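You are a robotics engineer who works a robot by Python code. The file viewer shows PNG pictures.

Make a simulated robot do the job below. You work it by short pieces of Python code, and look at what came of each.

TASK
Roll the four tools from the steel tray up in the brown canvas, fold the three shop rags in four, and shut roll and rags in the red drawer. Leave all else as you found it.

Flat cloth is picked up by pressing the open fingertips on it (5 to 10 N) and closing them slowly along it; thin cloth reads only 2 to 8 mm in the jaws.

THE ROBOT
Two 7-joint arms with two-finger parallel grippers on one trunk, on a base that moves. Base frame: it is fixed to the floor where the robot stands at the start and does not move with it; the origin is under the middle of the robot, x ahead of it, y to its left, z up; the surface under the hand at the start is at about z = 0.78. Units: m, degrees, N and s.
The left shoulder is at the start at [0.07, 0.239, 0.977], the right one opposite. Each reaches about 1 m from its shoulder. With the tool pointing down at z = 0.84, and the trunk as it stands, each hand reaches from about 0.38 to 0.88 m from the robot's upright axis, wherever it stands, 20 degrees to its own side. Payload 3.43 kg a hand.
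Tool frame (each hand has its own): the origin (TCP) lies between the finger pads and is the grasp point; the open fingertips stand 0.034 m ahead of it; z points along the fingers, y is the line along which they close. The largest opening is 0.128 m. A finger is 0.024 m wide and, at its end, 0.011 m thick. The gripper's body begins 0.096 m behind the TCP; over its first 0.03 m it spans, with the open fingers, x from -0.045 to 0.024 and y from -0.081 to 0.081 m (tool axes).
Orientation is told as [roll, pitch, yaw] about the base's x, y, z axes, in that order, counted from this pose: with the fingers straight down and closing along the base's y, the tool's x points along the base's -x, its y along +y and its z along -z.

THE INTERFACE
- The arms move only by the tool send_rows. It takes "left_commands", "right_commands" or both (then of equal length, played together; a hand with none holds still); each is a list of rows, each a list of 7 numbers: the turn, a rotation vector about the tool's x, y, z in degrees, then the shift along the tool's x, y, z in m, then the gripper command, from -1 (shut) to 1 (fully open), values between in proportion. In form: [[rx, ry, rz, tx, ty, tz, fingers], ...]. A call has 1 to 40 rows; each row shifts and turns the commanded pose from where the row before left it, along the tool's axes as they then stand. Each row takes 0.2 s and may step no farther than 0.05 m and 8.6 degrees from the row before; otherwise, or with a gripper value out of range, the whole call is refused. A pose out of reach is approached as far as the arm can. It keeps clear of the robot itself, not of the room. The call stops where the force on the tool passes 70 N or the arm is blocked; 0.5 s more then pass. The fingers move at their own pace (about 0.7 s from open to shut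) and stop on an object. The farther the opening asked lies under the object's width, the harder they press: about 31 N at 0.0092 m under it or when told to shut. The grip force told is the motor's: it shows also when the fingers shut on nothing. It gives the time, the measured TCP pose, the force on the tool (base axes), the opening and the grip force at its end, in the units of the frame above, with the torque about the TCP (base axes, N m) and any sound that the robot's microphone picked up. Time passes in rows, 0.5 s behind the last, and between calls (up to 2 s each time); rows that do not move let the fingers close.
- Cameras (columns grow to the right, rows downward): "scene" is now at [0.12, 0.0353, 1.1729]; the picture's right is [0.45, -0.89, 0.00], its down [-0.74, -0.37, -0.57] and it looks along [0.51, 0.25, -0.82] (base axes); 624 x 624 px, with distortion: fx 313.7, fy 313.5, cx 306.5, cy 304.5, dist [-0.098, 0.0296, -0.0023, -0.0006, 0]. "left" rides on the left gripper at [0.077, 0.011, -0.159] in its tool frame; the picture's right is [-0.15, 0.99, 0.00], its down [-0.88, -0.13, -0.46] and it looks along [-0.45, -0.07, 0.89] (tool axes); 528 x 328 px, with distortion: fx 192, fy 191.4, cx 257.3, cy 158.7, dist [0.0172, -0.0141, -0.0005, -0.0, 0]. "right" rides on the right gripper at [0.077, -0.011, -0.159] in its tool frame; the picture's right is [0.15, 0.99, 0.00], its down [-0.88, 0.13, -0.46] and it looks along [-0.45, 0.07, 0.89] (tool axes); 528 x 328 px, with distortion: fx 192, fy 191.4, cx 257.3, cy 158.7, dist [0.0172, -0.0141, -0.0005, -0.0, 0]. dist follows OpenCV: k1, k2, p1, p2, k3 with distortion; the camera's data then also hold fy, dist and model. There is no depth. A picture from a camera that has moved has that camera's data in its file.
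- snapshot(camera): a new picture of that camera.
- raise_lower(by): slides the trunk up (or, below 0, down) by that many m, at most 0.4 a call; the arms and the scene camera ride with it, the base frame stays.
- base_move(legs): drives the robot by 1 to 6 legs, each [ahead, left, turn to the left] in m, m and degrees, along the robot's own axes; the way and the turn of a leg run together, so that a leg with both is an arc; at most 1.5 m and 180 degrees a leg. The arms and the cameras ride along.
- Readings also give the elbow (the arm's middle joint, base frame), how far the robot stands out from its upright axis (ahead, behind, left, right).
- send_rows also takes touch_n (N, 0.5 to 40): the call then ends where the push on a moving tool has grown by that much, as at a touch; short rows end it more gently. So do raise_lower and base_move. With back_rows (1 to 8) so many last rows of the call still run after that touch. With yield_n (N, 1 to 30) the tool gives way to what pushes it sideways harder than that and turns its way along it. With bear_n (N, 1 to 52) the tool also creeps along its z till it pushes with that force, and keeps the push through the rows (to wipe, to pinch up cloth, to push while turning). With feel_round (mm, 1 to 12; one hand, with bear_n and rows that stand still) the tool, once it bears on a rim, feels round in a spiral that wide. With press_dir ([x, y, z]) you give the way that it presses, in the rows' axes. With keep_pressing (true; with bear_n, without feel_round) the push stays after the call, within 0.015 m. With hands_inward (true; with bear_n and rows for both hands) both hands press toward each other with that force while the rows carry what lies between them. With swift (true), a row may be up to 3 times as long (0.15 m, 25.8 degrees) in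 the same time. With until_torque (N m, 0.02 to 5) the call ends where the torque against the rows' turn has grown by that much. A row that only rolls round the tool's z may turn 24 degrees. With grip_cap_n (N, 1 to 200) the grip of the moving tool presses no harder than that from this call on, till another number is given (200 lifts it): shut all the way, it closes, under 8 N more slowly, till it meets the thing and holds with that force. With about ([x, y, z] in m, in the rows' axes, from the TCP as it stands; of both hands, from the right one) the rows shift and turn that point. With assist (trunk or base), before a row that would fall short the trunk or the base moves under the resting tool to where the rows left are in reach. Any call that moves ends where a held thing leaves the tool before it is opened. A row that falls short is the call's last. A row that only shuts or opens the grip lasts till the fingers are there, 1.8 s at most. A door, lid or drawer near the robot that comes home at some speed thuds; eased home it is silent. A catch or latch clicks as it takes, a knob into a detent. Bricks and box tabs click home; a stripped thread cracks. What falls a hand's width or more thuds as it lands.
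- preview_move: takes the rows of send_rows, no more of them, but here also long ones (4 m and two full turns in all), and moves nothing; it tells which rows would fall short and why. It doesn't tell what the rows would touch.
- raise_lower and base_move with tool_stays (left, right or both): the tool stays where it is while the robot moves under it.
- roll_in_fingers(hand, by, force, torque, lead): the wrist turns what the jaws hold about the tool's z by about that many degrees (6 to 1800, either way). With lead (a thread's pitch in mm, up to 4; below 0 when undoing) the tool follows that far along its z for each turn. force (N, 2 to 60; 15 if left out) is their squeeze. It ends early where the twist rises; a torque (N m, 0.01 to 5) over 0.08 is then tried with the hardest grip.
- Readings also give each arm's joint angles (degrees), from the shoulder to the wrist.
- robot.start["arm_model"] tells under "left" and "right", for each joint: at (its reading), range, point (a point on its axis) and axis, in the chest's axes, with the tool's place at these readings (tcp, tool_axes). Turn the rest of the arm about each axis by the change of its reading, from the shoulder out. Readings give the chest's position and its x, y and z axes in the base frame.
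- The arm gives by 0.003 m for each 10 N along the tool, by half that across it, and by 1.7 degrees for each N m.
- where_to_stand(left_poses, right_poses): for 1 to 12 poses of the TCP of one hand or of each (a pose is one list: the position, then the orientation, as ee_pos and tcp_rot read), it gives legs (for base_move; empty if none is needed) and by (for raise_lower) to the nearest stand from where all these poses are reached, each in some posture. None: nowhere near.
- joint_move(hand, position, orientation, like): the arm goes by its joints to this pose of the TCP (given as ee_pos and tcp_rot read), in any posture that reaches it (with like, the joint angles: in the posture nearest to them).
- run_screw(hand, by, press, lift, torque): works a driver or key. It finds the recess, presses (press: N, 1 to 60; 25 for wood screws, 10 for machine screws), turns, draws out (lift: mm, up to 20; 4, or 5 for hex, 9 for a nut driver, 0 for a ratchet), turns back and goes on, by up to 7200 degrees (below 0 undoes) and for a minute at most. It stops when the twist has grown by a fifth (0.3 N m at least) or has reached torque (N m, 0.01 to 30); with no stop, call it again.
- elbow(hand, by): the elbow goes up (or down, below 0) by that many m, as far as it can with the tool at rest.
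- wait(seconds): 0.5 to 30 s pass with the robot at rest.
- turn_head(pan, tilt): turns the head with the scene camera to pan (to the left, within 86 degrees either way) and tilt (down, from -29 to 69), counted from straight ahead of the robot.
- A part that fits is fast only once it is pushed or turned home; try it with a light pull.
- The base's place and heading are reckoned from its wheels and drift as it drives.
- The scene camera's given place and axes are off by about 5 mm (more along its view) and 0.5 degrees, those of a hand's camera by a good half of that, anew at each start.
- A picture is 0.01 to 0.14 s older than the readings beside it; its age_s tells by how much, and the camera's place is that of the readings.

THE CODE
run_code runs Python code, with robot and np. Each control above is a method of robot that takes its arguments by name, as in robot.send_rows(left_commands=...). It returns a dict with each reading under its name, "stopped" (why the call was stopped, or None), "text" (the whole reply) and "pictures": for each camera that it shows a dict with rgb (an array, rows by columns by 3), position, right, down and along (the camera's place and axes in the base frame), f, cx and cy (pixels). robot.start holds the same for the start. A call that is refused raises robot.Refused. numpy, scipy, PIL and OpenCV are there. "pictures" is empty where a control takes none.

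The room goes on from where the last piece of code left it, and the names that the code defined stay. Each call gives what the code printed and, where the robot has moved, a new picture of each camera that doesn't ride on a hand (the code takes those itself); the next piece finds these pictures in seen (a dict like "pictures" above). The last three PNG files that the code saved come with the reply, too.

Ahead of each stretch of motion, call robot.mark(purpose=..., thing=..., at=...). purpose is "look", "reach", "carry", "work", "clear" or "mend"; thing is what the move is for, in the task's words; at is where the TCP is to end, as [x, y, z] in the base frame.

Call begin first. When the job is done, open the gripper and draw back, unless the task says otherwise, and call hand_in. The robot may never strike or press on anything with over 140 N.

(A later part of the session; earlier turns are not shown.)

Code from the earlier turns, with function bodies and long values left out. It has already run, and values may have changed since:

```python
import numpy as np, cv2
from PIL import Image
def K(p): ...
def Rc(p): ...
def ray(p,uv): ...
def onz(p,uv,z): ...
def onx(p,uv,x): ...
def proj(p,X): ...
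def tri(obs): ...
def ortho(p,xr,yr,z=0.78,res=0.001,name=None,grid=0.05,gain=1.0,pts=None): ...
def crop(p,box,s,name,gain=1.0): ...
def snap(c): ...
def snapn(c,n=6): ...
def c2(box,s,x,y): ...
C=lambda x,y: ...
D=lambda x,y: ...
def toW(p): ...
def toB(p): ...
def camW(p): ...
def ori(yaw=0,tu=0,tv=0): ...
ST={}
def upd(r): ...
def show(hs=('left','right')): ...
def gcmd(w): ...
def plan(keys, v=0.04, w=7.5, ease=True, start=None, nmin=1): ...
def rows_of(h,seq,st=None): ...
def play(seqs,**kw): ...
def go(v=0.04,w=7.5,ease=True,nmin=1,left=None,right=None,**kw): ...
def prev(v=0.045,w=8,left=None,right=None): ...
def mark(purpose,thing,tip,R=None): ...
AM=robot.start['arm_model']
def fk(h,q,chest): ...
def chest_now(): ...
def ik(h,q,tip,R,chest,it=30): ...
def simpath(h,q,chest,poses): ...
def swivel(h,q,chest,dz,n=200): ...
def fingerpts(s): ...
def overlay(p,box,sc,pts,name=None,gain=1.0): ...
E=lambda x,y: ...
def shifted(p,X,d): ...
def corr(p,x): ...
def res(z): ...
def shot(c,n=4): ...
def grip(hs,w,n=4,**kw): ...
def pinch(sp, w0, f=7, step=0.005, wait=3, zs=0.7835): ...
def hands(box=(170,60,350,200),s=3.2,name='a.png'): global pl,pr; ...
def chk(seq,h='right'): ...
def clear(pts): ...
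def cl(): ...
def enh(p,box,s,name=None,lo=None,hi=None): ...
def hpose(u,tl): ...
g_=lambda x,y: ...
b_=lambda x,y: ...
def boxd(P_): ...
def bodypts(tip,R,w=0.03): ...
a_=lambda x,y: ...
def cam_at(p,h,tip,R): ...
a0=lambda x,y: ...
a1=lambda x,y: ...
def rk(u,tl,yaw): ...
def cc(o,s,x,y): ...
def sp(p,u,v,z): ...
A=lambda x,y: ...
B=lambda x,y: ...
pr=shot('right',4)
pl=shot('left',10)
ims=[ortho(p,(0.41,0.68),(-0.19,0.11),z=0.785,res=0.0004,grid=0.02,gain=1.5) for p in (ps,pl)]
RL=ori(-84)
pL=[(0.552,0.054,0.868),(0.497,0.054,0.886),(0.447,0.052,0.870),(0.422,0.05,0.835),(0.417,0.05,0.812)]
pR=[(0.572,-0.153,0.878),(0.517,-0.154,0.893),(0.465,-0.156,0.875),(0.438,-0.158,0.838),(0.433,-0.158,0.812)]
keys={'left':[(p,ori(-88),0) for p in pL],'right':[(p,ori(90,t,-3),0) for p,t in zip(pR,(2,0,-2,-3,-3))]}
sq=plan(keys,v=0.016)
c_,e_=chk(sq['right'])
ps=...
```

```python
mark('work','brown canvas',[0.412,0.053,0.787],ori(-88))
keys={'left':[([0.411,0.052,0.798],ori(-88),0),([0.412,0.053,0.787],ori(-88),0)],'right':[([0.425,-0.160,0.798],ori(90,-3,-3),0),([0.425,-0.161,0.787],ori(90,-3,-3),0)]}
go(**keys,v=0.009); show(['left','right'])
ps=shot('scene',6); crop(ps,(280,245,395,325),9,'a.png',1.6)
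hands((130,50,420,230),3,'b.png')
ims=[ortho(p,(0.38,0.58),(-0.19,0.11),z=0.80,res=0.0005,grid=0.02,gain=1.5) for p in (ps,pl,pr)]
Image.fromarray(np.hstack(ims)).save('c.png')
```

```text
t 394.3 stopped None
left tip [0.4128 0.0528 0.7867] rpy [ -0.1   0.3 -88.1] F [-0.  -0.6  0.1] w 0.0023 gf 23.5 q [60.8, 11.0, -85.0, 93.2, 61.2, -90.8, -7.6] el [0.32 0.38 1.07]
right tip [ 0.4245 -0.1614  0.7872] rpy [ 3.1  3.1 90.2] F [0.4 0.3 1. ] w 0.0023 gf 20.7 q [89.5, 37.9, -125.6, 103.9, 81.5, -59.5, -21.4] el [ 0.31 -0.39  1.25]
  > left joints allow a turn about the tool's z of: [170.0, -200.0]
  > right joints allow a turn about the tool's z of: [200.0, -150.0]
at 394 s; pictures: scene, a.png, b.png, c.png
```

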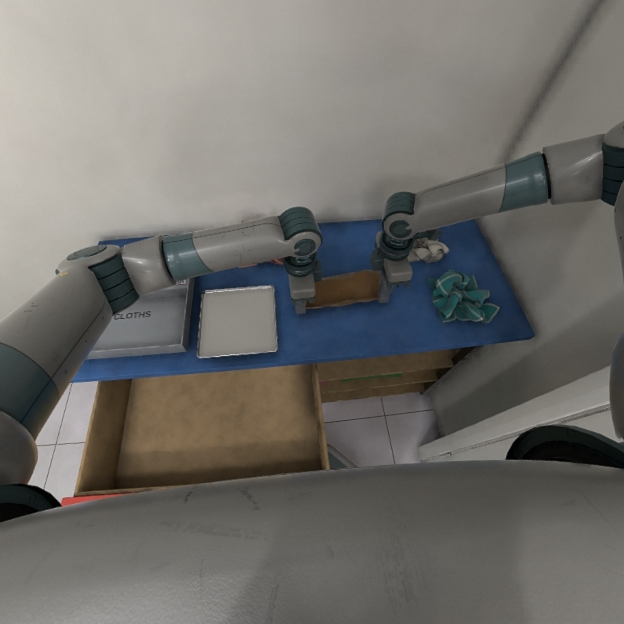

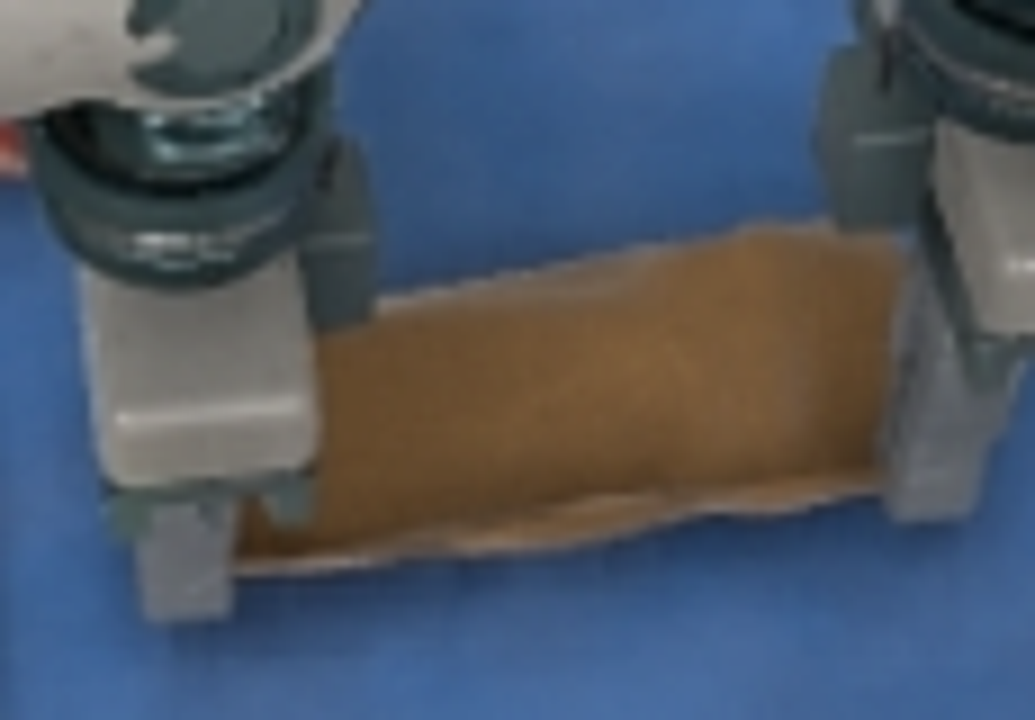

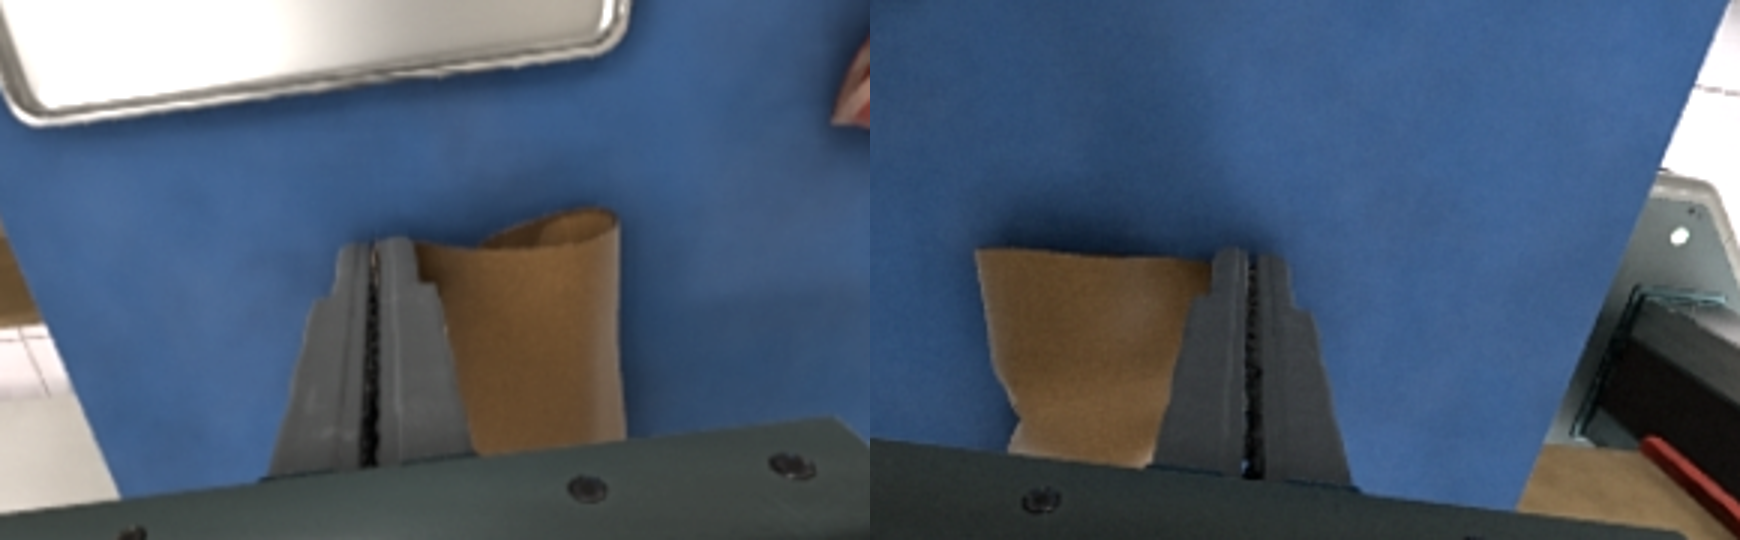

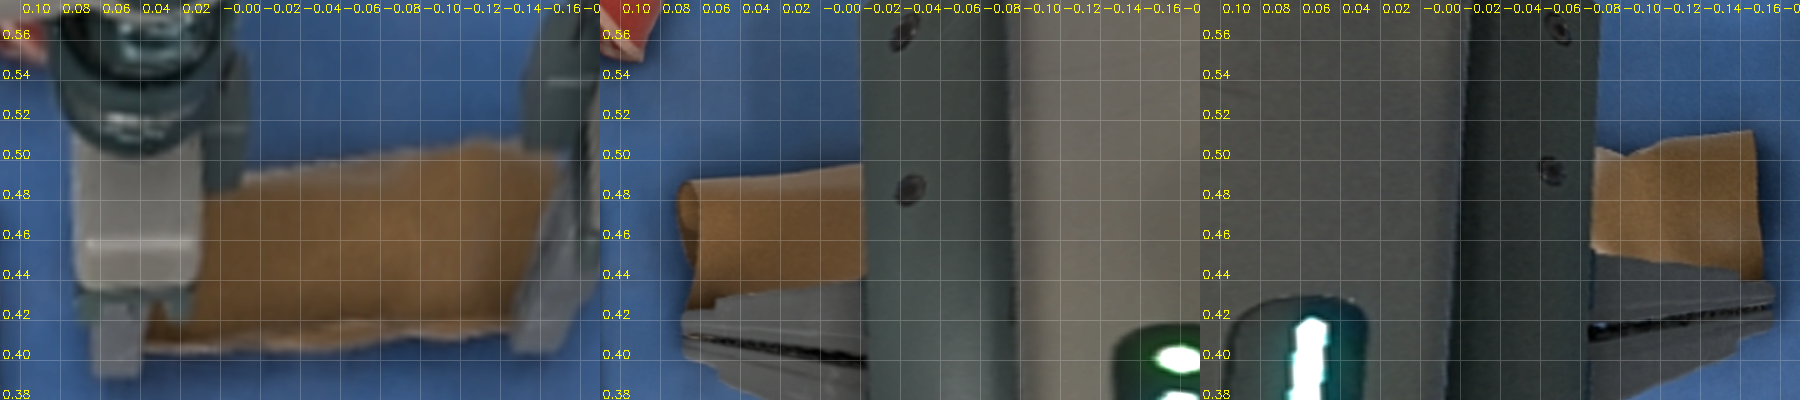

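```python
Rp=ori(-84)
mark('reach','roll',[0.472,-0.033,0.785],Rp)
go(left=[(None,None,0.018)],right=[(None,None,0.018)],nmin=1)
keys={'left':[([0.410,0.058,0.81],ori(-88),0.022),([0.418,0.05,0.845],ori(-87),0.045),([0.462,-0.025,0.862],Rp,0.08)],
      'right':[([0.423,-0.166,0.81],ori(90,-3,-3),0.022),([0.435,-0.175,0.845],ori(88,-3,-5),0.035),([0.46,-0.19,0.86],ori(85,-3,-8),0.05)]}
sq=plan(keys,v=0.028)
c_,e_=chk(sq['right'])
if c_>0.02:
    play(sq); show(['left','right']); cl()
    ps=shot('scene',6); crop(ps,(280,245,395,325),9,'a.png',1.6)
    hands((130,50,420,230),3,'b.png')
    ims=[ortho(p,(0.38,0.58),(-0.19,0.11),z=0.80,res=0.0005,grid=0.02,gain=1.5) for p in (ps,pl,pr)]
    Image.fromarray(np.hstack(ims)).save('c.png')
```

```text
right clear 0.052 err 0.000 [  95.   39. -122.  102.   87.  -69.  -22.]
t 397.2 stopped None
left tip [ 0.463  -0.0254  0.8615] rpy [ -0.1   0.1 -84.1] F [ 0.1 -0.3  0.3] w 0.0787 gf 0.1 q [67.7, -0.3, -80.0, 79.4, 66.0, -95.1, -7.8] el [0.35 0.3  1.12]
right tip [ 0.4605 -0.1904  0.8605] rpy [ 2.2  7.9 85.2] F [-0.2  0.5  0.5] w 0.0483 gf 0.1 q [97.5, 38.6, -124.6, 102.6, 88.0, -67.6, -21.7] el [ 0.31 -0.4   1.3 ]
  > left joints allow a turn about the tool's z of: [160.0, -170.0]
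  > right joints allow a turn about the tool's z of: [190.0, -150.0]
clear now 0.061 stands out [0.65, 0.3, 0.3, 0.57] chest [-0.1116  0.0859  1.2745]
at 397 s; pictures: scene, a.png, b.png, c.png
```

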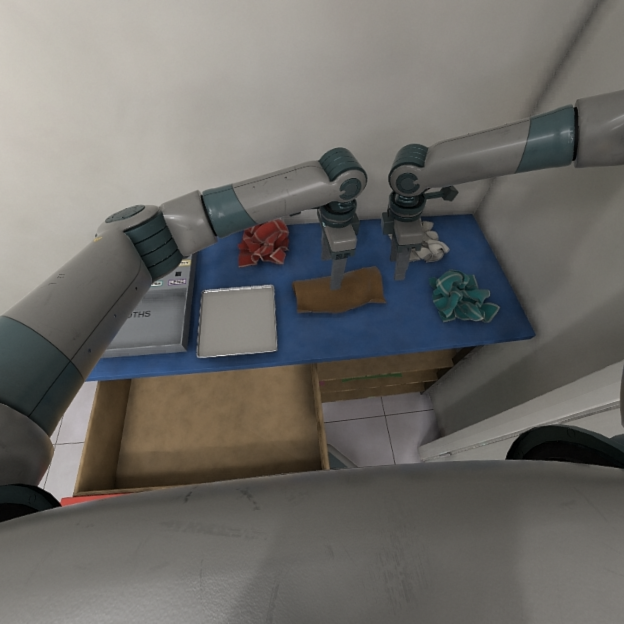

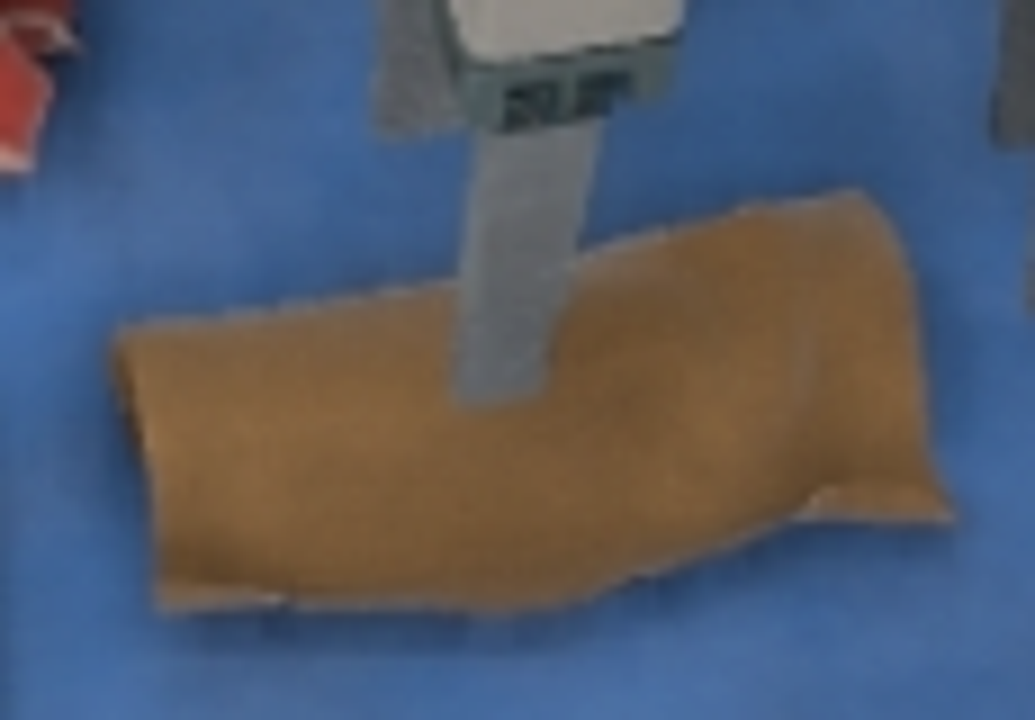

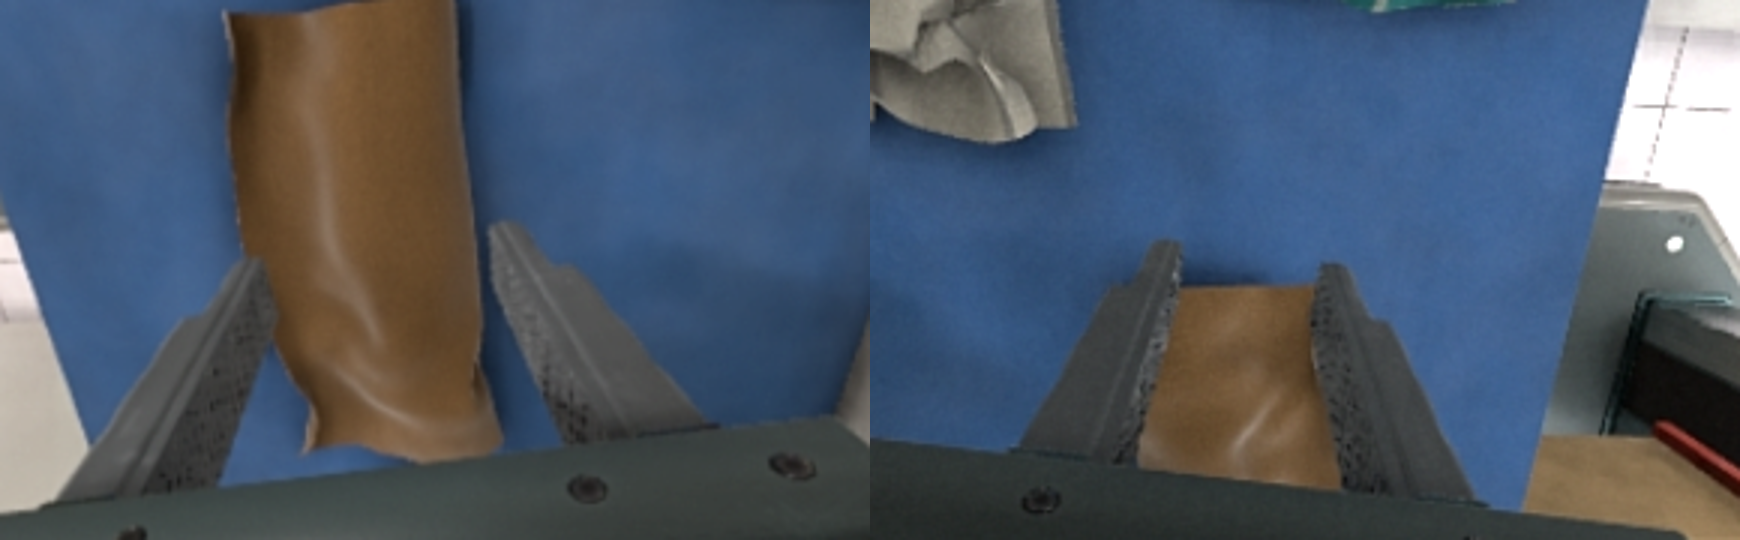

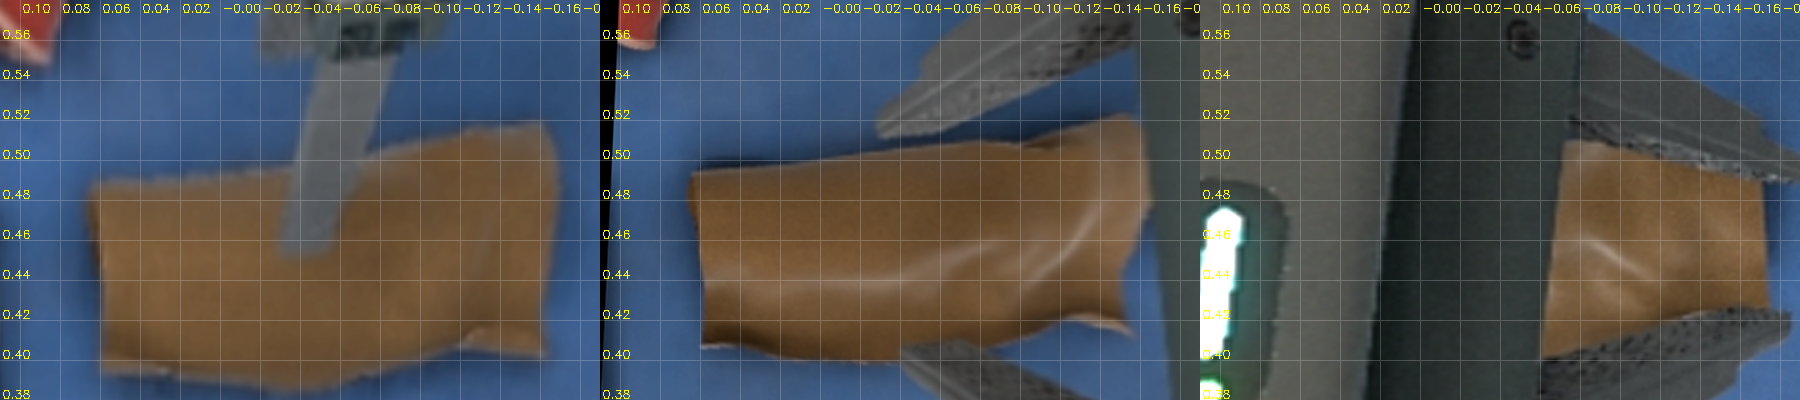

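```python
go(left=[([0.4745,-0.033,0.83],Rp,0.078)],v=0.025,ease=False)
r=go(left=[([0.4745,-0.033,0.7855],Rp,0.078)],v=0.01,ease=False,touch_n=4); show(['left'])
if not r['stopped']:
    t0=ST['left']['tip']
    play({'left':[(t0,Rp,w_) for w_ in (0.07,0.062,0.054,0.046,0.038,0.03,0.02,0,0)]},grip_cap_n=10); show(['left'])
ps=shot('scene',6); crop(ps,(280,245,395,325),9,'a.png',1.6)
hands((130,20,420,230),3,'b.png')
```

```text
t 400.8 stopped None
left tip [ 0.4745 -0.0328  0.7861] rpy [ -0.3  -0.4 -84.1] F [ 0.2 -0.5  0.4] w 0.0787 gf 0.0 q [63.2, -2.6, -83.5, 69.7, 62.4, -87.1, -13.2] el [0.33 0.28 1.09]
  > left joints allow a turn about the tool's z of: [160.0, -210.0]
t 404.5 stopped None
left tip [ 0.4745 -0.0328  0.7859] rpy [  0.    0.5 -84. ] F [0.5 0.4 0.7] w 0.0429 gf 8.5 q [63.4, -3.2, -83.8, 69.0, 62.2, -87.7, -13.0] el [0.33 0.27 1.09]
  > left joints allow a turn about the tool's z of: [160.0, -210.0]
at 405 s; pictures: scene, a.png, b.png
```

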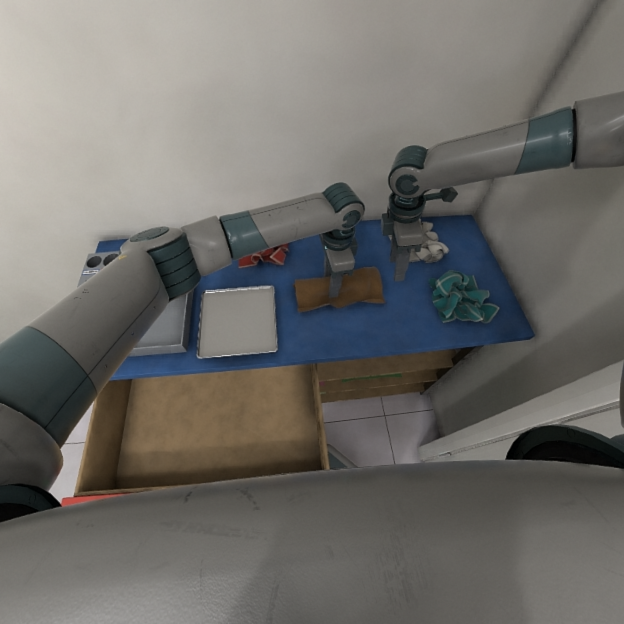

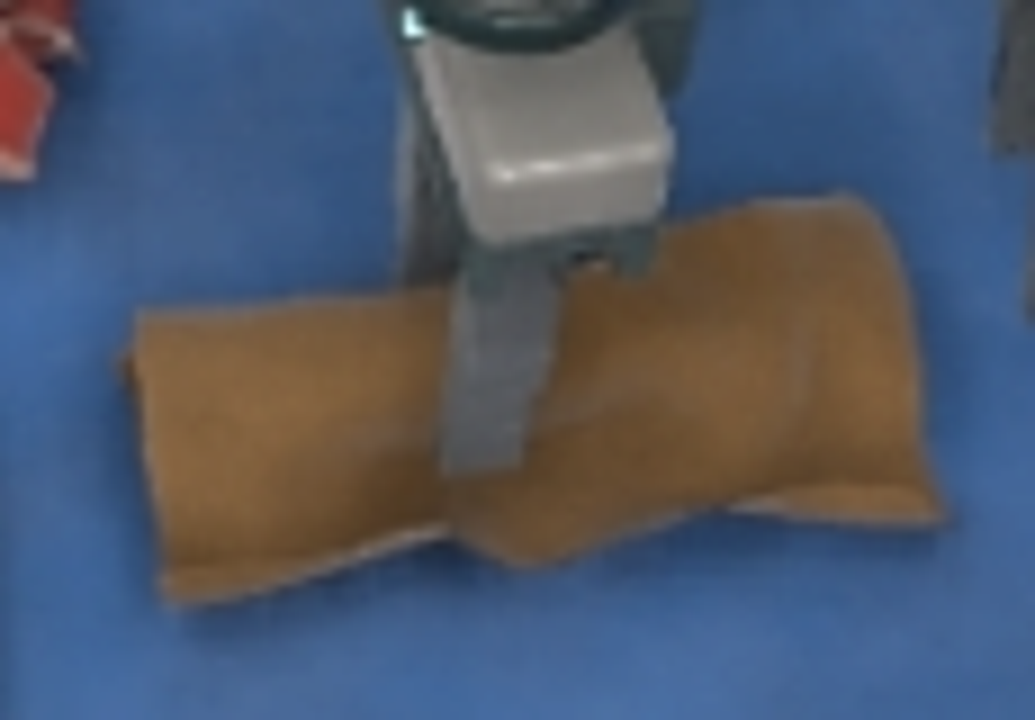

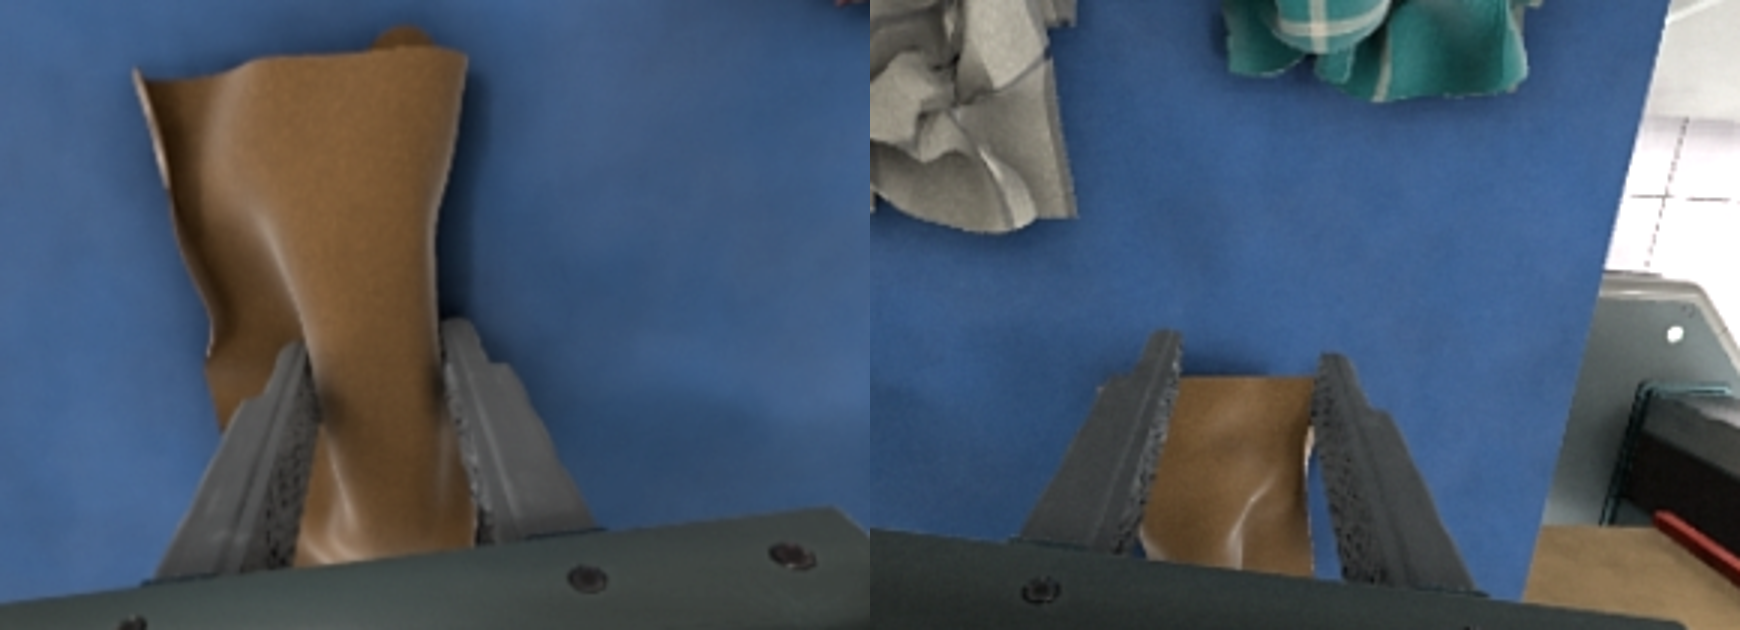

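```python
mark('carry','roll',[0.22,0.41,0.605],ori(-90,12))
go(left=[([0.468,-0.028,0.825],Rp,0)],v=0.014); show(['left'])
ps=shot('scene',6); crop(ps,(280,235,395,325),9,'a.png',1.6)
hands((130,20,420,230),3,'b.png')
```

```text
t 406.7 stopped stopped in row 5 (left hand): the held thing left the tool; the commanded pose is now the measured one
left tip [ 0.4683 -0.0277  0.8235] rpy [  0.4  -0.4 -84.1] F [-0.1 -0.5 -0.1] w 0.0334 gf 0.1 q [65.1, -0.9, -81.9, 75.8, 63.3, -91.0, -9.9] el [0.34 0.29 1.1 ]
  > left joints allow a turn about the tool's z of: [160.0, -210.0]
  > stopped in row 5 (left hand): the held thing left the tool; the commanded pose is now the measured one
at 408 s; pictures: scene, a.png, b.png
```

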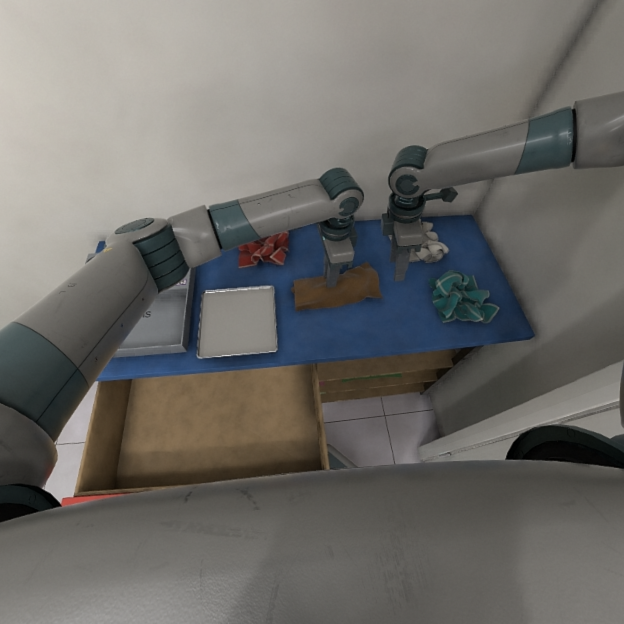

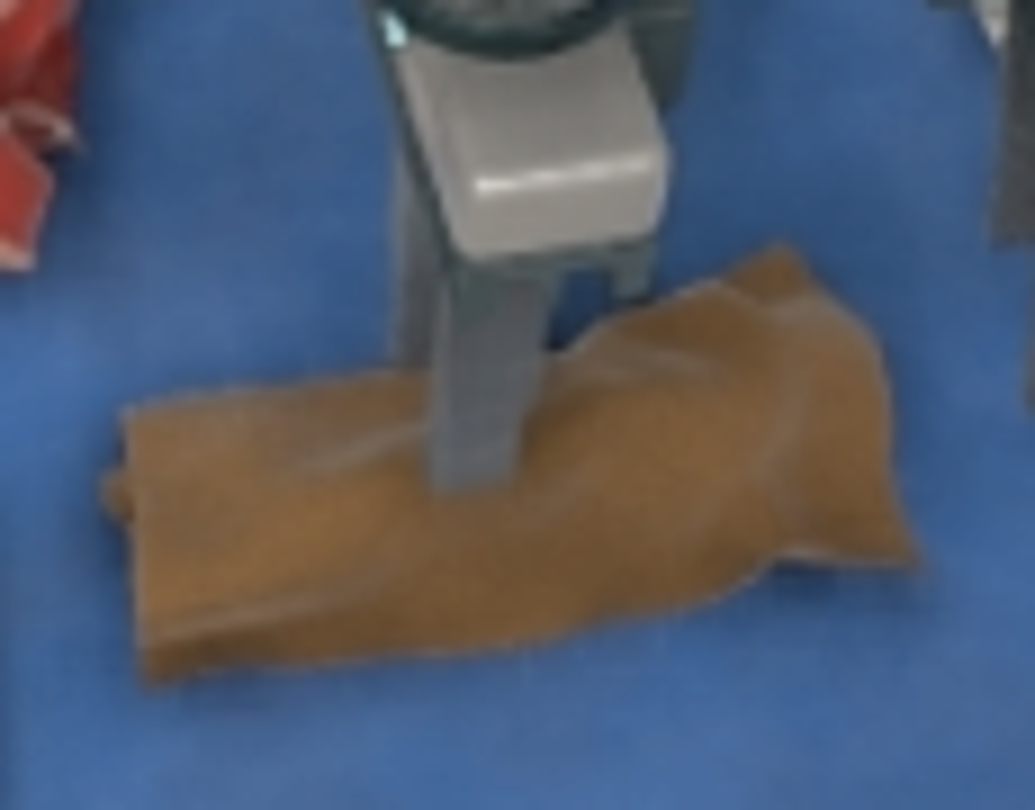

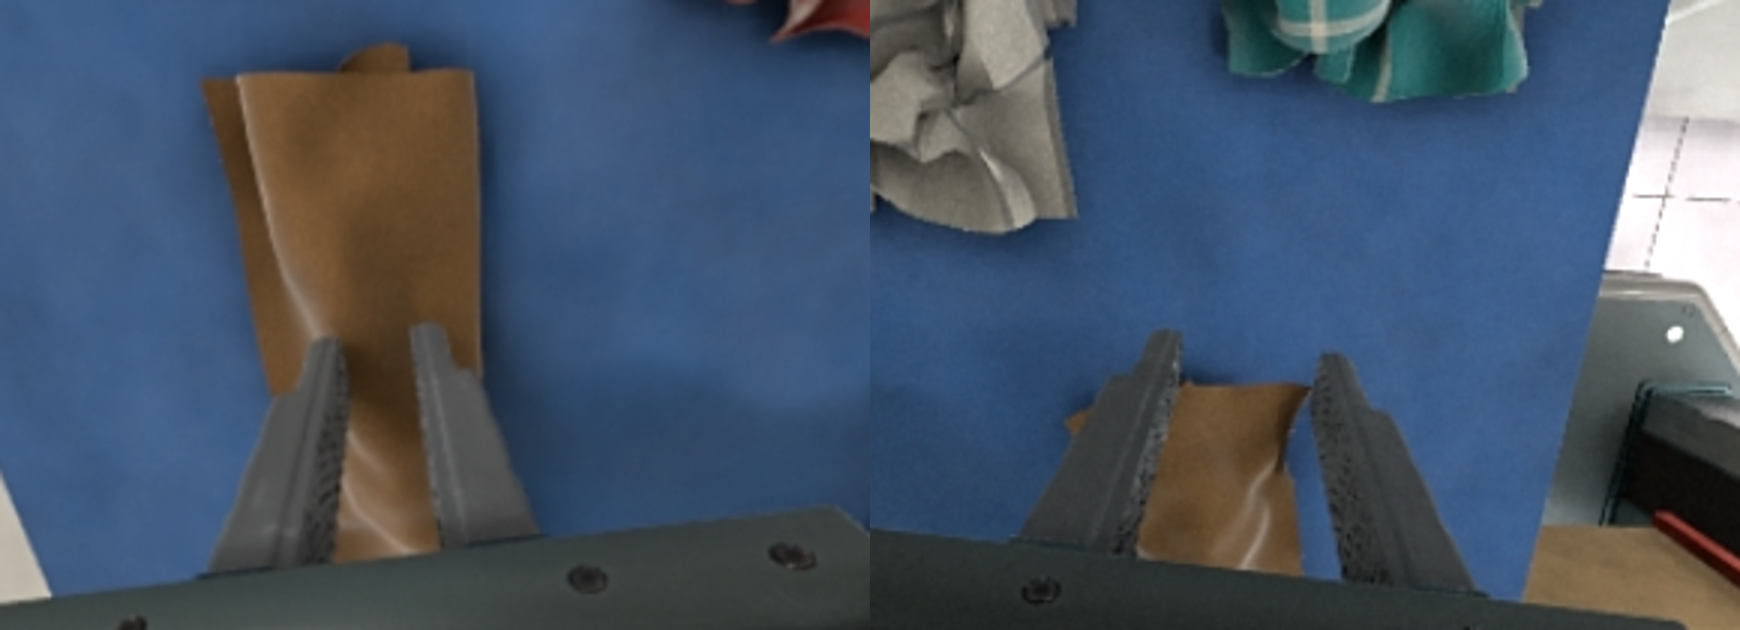

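```python
Rk=ori(-86,0,-40)
mark('look','roll',[0.46,0.115,0.815],Rk)
keys={'left':[([0.467,-0.022,0.845],Rp,0.05),([0.463,0.05,0.848],ori(-85,0,-18),0.08),([0.46,0.115,0.815],Rk,0.10)]}
sq=plan(keys,v=0.03); chk(sq['left'],'left')
play(sq,grip_cap_n=200); show(['left'])
pl=shot('left',10); crop(pl,(195,105,325,200),9,'a.png',1.9)
```

```text
left clear 0.193 err 0.000 [ 46.  33. -64.  95.  82. -61. -41.]
t 410.7 stopped None
left tip [0.4592 0.1155 0.8152] rpy [ -3.5 -39.8 -84.6] F [-1.2 -1.3  0.1] w 0.0988 gf 0.0 q [45.8, 33.3, -62.8, 95.9, 80.7, -61.7, -39.6] el [0.23 0.54 1.03]
  > left joints allow a turn about the tool's z of: [130.0, -240.0]
at 411 s; pictures: scene, a.png
```

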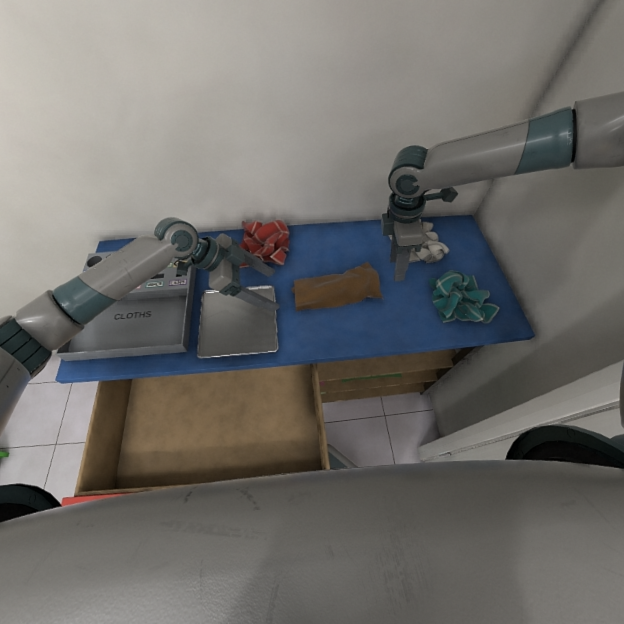

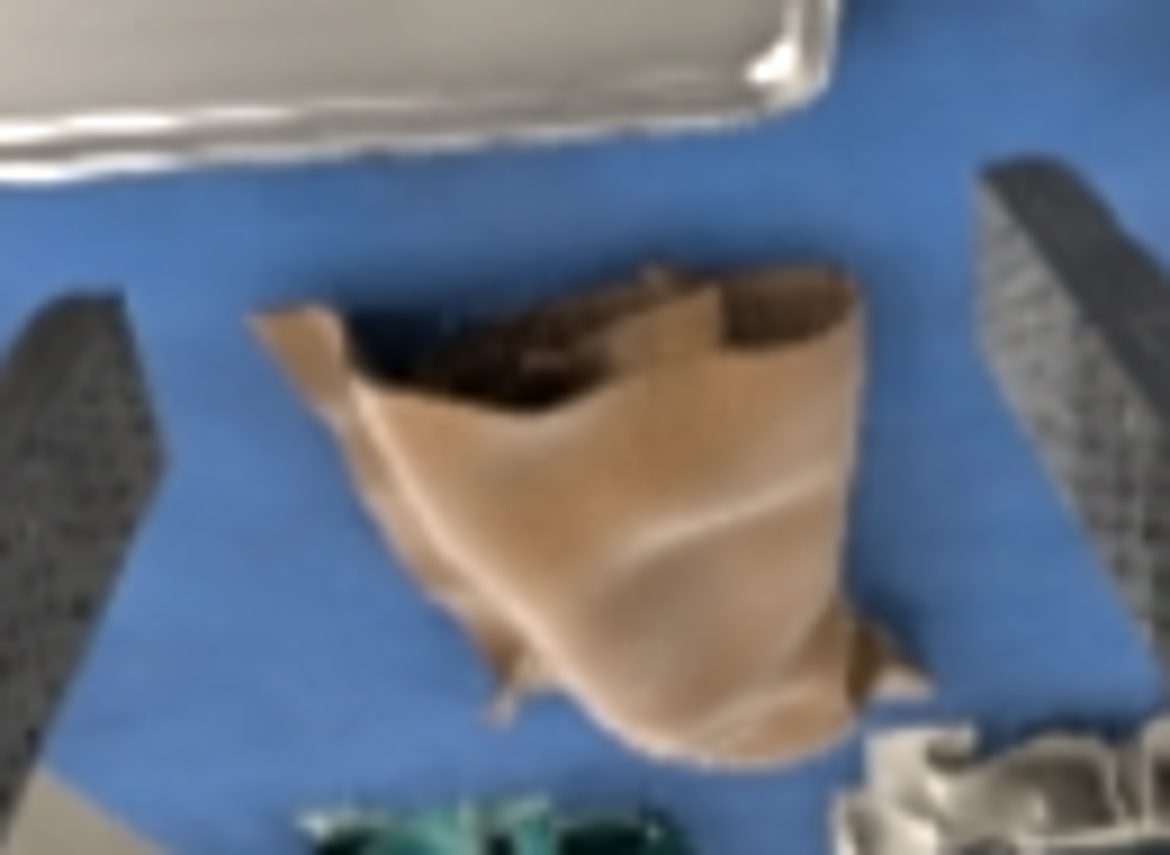

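```python
pl=shot('left',30)
im=pl['rgb'].astype(np.float32)[125:200,215:305]
im=cv2.resize(im,None,fx=12,fy=12,interpolation=cv2.INTER_CUBIC)[::-1,::-1]
Image.fromarray(np.clip(255*(np.clip(im,0,255)/150)**0.55,0,255).astype(np.uint8)).save('a.png')
ps=shot('scene',10); ortho(ps,(0.37,0.57),(-0.19,0.11),z=0.795,res=0.0003,grid=0.02,gain=1.7,name='b.png')
```

```text
at 411 s; pictures: a.png, b.png
```

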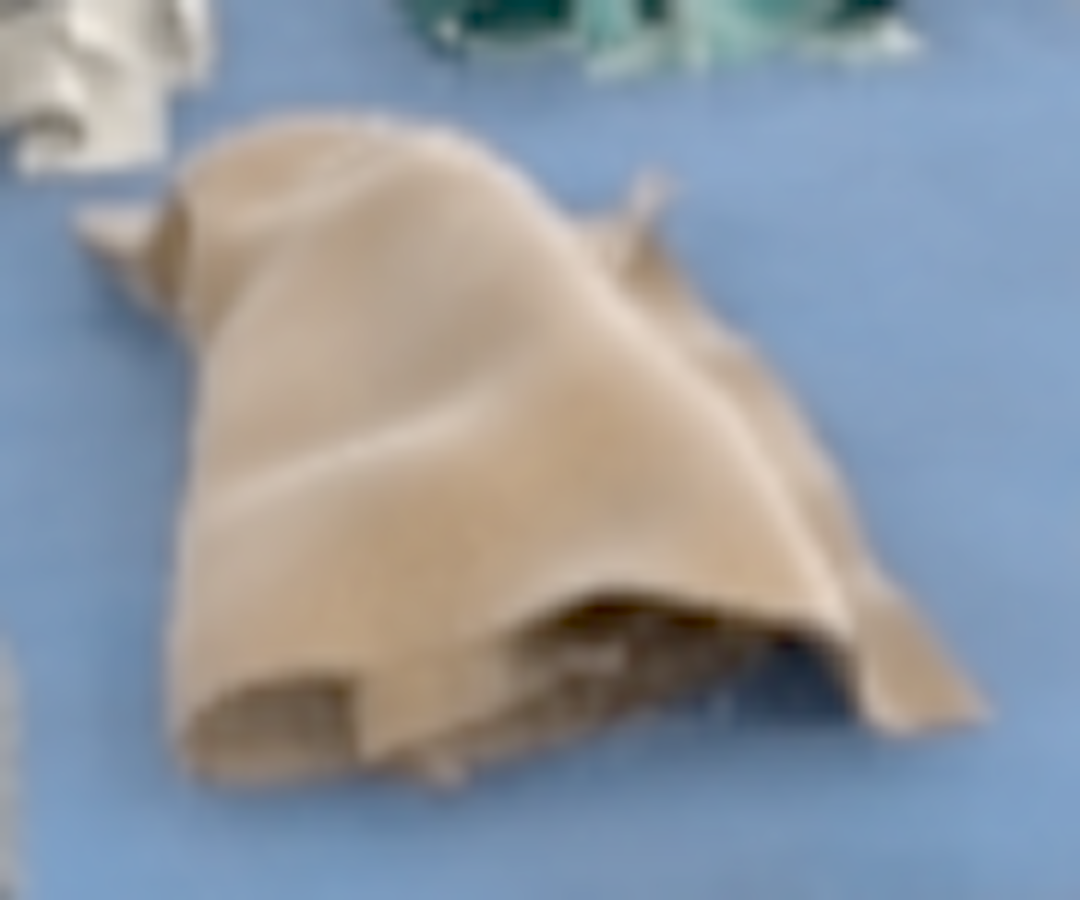

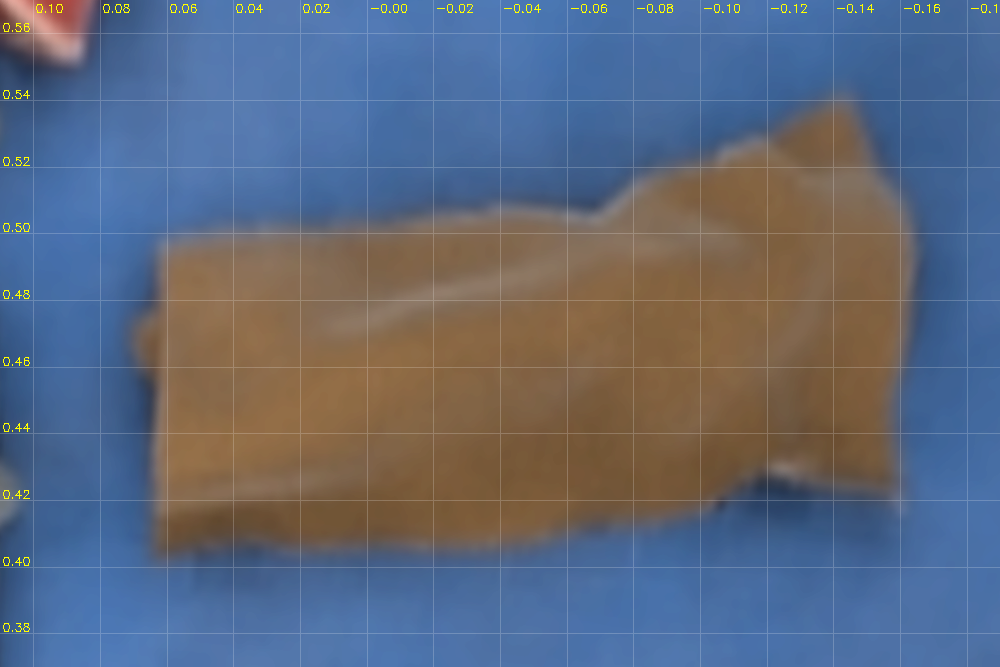

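```python
print(np.array(AM['right']['range'])); print(np.array(AM['left']['range']))
def sim(h,keys,dz=0,start=None,q=None,verbose=True):
    ch=chest_now(); ch=(ch[0]+np.array([0,0,dz]),ch[1]); q=ST[h]['q'] if q is None else q
    st=start or (ST[h]['tip']+np.array([0,0,dz]),ST[h]['R'],0)
    out=[]
    for k in keys:
        s=plan({h:[k]},0.03,8,False,start={h:st})[h]; cm=9; em=0
        for a,b,_ in s: q,e,pts=ik(h,q,a,b,ch); cm=min(cm,clear(pts)); em=max(em,e)
        st=(np.array(k[0],float),k[1],0); out.append((cm,em))
        if verbose: print(h,np.round(k[0],3),'clear %.3f err %.3f'%(cm,em),q.round(),pts[3].round(2))
    return q,out
for dz in (0,0.1):
  for tu in (0,25):
    print('dz',dz,'tu',tu)
    sim('right',[([0.43,-0.15,0.79],ori(45),0),([0.56,-0.15,0.92],ori(90),0),([0.56,-0.15,1.0],ori(90,tu/2),0),([0.45,-0.15,1.10],ori(90,tu),0),([0.65,-0.17,0.80],ori(90,14),0)],dz)
    sim('left',[([0.413,0.054,0.79],ori(-45),0),([0.56,0.06,0.92],ori(-90),0),([0.56,0.06,1.0],ori(-90,tu/2),0),([0.45,0.06,1.10],ori(-90,tu),0),([0.65,0.04,0.80],ori(-90,14),0)],dz)
```

```text
[[ -66.  170.]
 [ -23.  147.]
 [-124.  124.]
 [   2.  144.]
 [-164.  164.]
 [-115.  115.]
 [-172.  172.]]
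[[ -66.  170.]
 [ -23.  147.]
 [-147.  147.]
 [   2.  144.]
 [-164.  164.]
 [-115.  115.]
 [-172.  172.]]
dz 0 tu 0
right [ 0.43 -0.15  0.79] clear 0.055 err 0.000 [  87.   40. -122.  105.   78.  -58.   25.] [ 0.3  -0.41  1.24]
right [ 0.56 -0.15  0.92] clear 0.059 err 0.000 [  97.   34. -115.   85.   98.  -69.  -41.] [ 0.33 -0.37  1.31]
right [ 0.56 -0.15  1.  ] clear 0.083 err 0.000 [ 103.   35. -113.   87.  102.  -76.  -42.] [ 0.32 -0.37  1.35]
right [ 0.45 -0.15  1.1 ] clear 0.026 err 0.000 [ 116.   44. -111.  109.  106.  -82.  -29.] [ 0.26 -0.43  1.41]
right [ 0.65 -0.17  0.8 ] clear 0.031 err 0.000 [  84.   30. -117.   70.   84.  -51.  -42.] [ 0.34 -0.34  1.22]
left [0.413 0.054 0.79 ] clear 0.214 err 0.000 [ 54.  10. -75.  93.  54. -98.  30.] [0.3  0.37 1.03]
left [0.56 0.06 0.92] clear 0.100 err 0.000 [ 73.   5. -74.  69.  69. -97. -30.] [0.37 0.34 1.16]
left [0.56 0.06 1.  ] clear 0.100 err 0.000 [  79.    5.  -71.   71.   73. -103.  -28.] [0.38 0.34 1.2 ]
left [0.45 0.06 1.1 ] clear 0.122 err 0.000 [  83.    9.  -65.   95.   84. -114.   -7.] [0.38 0.36 1.24]
left [0.65 0.04 0.8 ] clear 0.075 err 0.000 [ 67.  -3. -80.  48.  55. -74. -38.] [0.35 0.28 1.12]
dz 0 tu 25
right [ 0.43 -0.15  0.79] clear 0.055 err 0.000 [  87.   40. -122.  105.   78.  -58.   25.] [ 0.3  -0.41  1.24]
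right [ 0.56 -0.15  0.92] clear 0.059 err 0.000 [  97.   34. -115.   85.   98.  -69.  -41.] [ 0.33 -0.37  1.31]
right [ 0.56 -0.15  1.  ] clear 0.057 err 0.000 [ 106.   40. -115.  100.   88.  -67.  -29.] [ 0.3  -0.4   1.36]
right [ 0.45 -0.15  1.1 ] clear -0.011 err 0.000 [ 119.   50. -114.  131.   78.  -73.   -8.] [ 0.22 -0.46  1.41]
right [ 0.65 -0.17  0.8 ] clear -0.003 err 0.000 [  85.   30. -118.   70.   84.  -50.  -42.] [ 0.34 -0.34  1.23]
left [0.413 0.054 0.79 ] clear 0.214 err 0.000 [ 54.  10. -75.  93.  54. -98.  30.] [0.3  0.37 1.03]
left [0.56 0.06 0.92] clear 0.100 err 0.000 [ 73.   5. -74.  69.  69. -97. -30.] [0.37 0.34 1.16]
left [0.56 0.06 1.  ] clear 0.119 err 0.000 [ 78.   9. -74.  85.  64. -99. -20.] [0.37 0.37 1.2 ]
left [0.45 0.06 1.1 ] clear 0.186 err 0.000 [  83.   11.  -71.  115.   65. -113.    4.] [0.38 0.38 1.23]
left [0.65 0.04 0.8 ] clear 0.075 err 0.000 [ 68.  -3. -81.  48.  55. -74. -37.] [0.35 0.28 1.12]
dz 0.1 tu 0
right [ 0.43 -0.15  0.79] clear 0.064 err 0.000 [  76.   36. -122.   95.   72.  -52.   24.] [ 0.31 -0.38  1.27]
right [ 0.56 -0.15  0.92] clear 0.078 err 0.000 [  88.   31. -117.   80.   93.  -62.  -42.] [ 0.34 -0.35  1.35]
right [ 0.56 -0.15  1.  ] clear 0.092 err 0.000 [  95.   34. -116.   84.   97.  -68.  -41.] [ 0.33 -0.36  1.39]
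right [ 0.45 -0.15  1.1 ] clear 0.034 err 0.000 [ 107.   44. -115.  111.   97.  -73.  -26.] [ 0.28 -0.43  1.46]
right [ 0.65 -0.17  0.8 ] clear 0.039 err 0.000 [  75.   25. -117.   58.   84.  -44.  -47.] [ 0.34 -0.3   1.26]
left [0.413 0.054 0.79 ] clear 0.214 err 0.000 [ 47.   8. -76.  82.  47. -89.  24.] [0.27 0.36 1.09]
left [0.56 0.06 0.92] clear 0.100 err 0.000 [ 66.   4. -77.  63.  64. -89. -34.] [0.35 0.32 1.21]
left [0.56 0.06 1.  ] clear 0.100 err 0.000 [ 71.   5. -74.  68.  67. -96. -31.] [0.36 0.33 1.25]
left [0.45 0.06 1.1 ] clear 0.122 err 0.000 [  74.   10.  -69.   96.   75. -109.   -9.] [0.37 0.37 1.27]
left [0.65 0.04 0.8 ] clear 0.075 err 0.000 [ 61. -12. -79.  24.  53. -60. -48.] [0.32 0.21 1.18]
dz 0.1 tu 25
right [ 0.43 -0.15  0.79] clear 0.064 err 0.000 [  76.   36. -122.   95.   72.  -52.   24.] [ 0.31 -0.38  1.27]
right [ 0.56 -0.15  0.92] clear 0.078 err 0.000 [  88.   31. -117.   80.   93.  -62.  -42.] [ 0.34 -0.35  1.35]
right [ 0.56 -0.15  1.  ] clear 0.068 err 0.000 [  97.   38. -119.   98.   80.  -59.  -26.] [ 0.31 -0.39  1.4 ]
right [ 0.45 -0.15  1.1 ] clear 0.002 err 0.000 [ 108.   49. -119.  132.   62.  -69.   -1.] [ 0.25 -0.46  1.46]
right [ 0.65 -0.17  0.8 ] clear 0.008 err 0.000 [  76.   24. -119.   58.   86.  -42.  -47.] [ 0.34 -0.3   1.26]
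left [0.413 0.054 0.79 ] clear 0.214 err 0.000 [ 47.   8. -76.  82.  47. -89.  24.] [0.27 0.36 1.09]
left [0.56 0.06 0.92] clear 0.100 err 0.000 [ 66.   4. -77.  63.  64. -89. -34.] [0.35 0.32 1.21]
left [0.56 0.06 1.  ] clear 0.119 err 0.000 [ 70.   9. -77.  83.  57. -92. -21.] [0.36 0.36 1.24]
left [0.45 0.06 1.1 ] clear 0.186 err 0.000 [  73.   12.  -77.  116.   53. -108.    3.] [0.36 0.39 1.26]
left [0.65 0.04 0.8 ] clear 0.075 err 0.000 [ 62. -12. -81.  24.  54. -60. -48.] [0.32 0.21 1.19]
at 411 s; pictures: none, as the robot has not moved
```

```python
mark('mend','brown canvas',[0.413,0.054,0.782],ori(-45))
keys={'left':[([0.44,0.09,0.84],ori(-68,0,-20),0.07),([0.413,0.055,0.825],ori(-45),0.048)],
      'right':[([0.445,-0.168,0.848],ori(65,-2,-4),0.048),([0.428,-0.149,0.825],ori(45),0.048)]}
sq=plan(keys,v=0.03)
c_,e_=chk(sq['right'])
if c_>0.02:
    play(sq); show(['left','right'])
    hands((150,50,370,230),4,'b.png')
    ims=[ortho(p,(0.37,0.51),(-0.19,0.10),z=0.784,res=0.0003,grid=0.02,gain=1.5) for p in (pl,pr)]
    Image.fromarray(np.vstack(ims)).save('a.png')
```

```text
right clear 0.048 err 0.000 [  91.   41. -121.  108.   80.  -61.   25.]
t 413.2 stopped None
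left tip [0.413  0.0545 0.8252] rpy [ -0.1   0.  -44.9] F [-0.2 -0.4  0.2] w 0.0486 gf 0.1 q [58.6, 10.9, -76.9, 96.6, 59.6, -98.8, 34.4] el [0.32 0.38 1.06]
right tip [ 0.4282 -0.1493  0.8255] rpy [ 0.   0.3 45.1] F [0.3 0.1 1.2] w 0.0483 gf 0.0 q [91.9, 41.0, -122.5, 108.9, 80.2, -60.2, 25.4] el [ 0.3  -0.41  1.27]
  > left joints allow a turn about the tool's z of: [210.0, -150.0]
  > right joints allow a turn about the tool's z of: [150.0, -200.0]
at 413 s; pictures: scene, b.png, a.png
```

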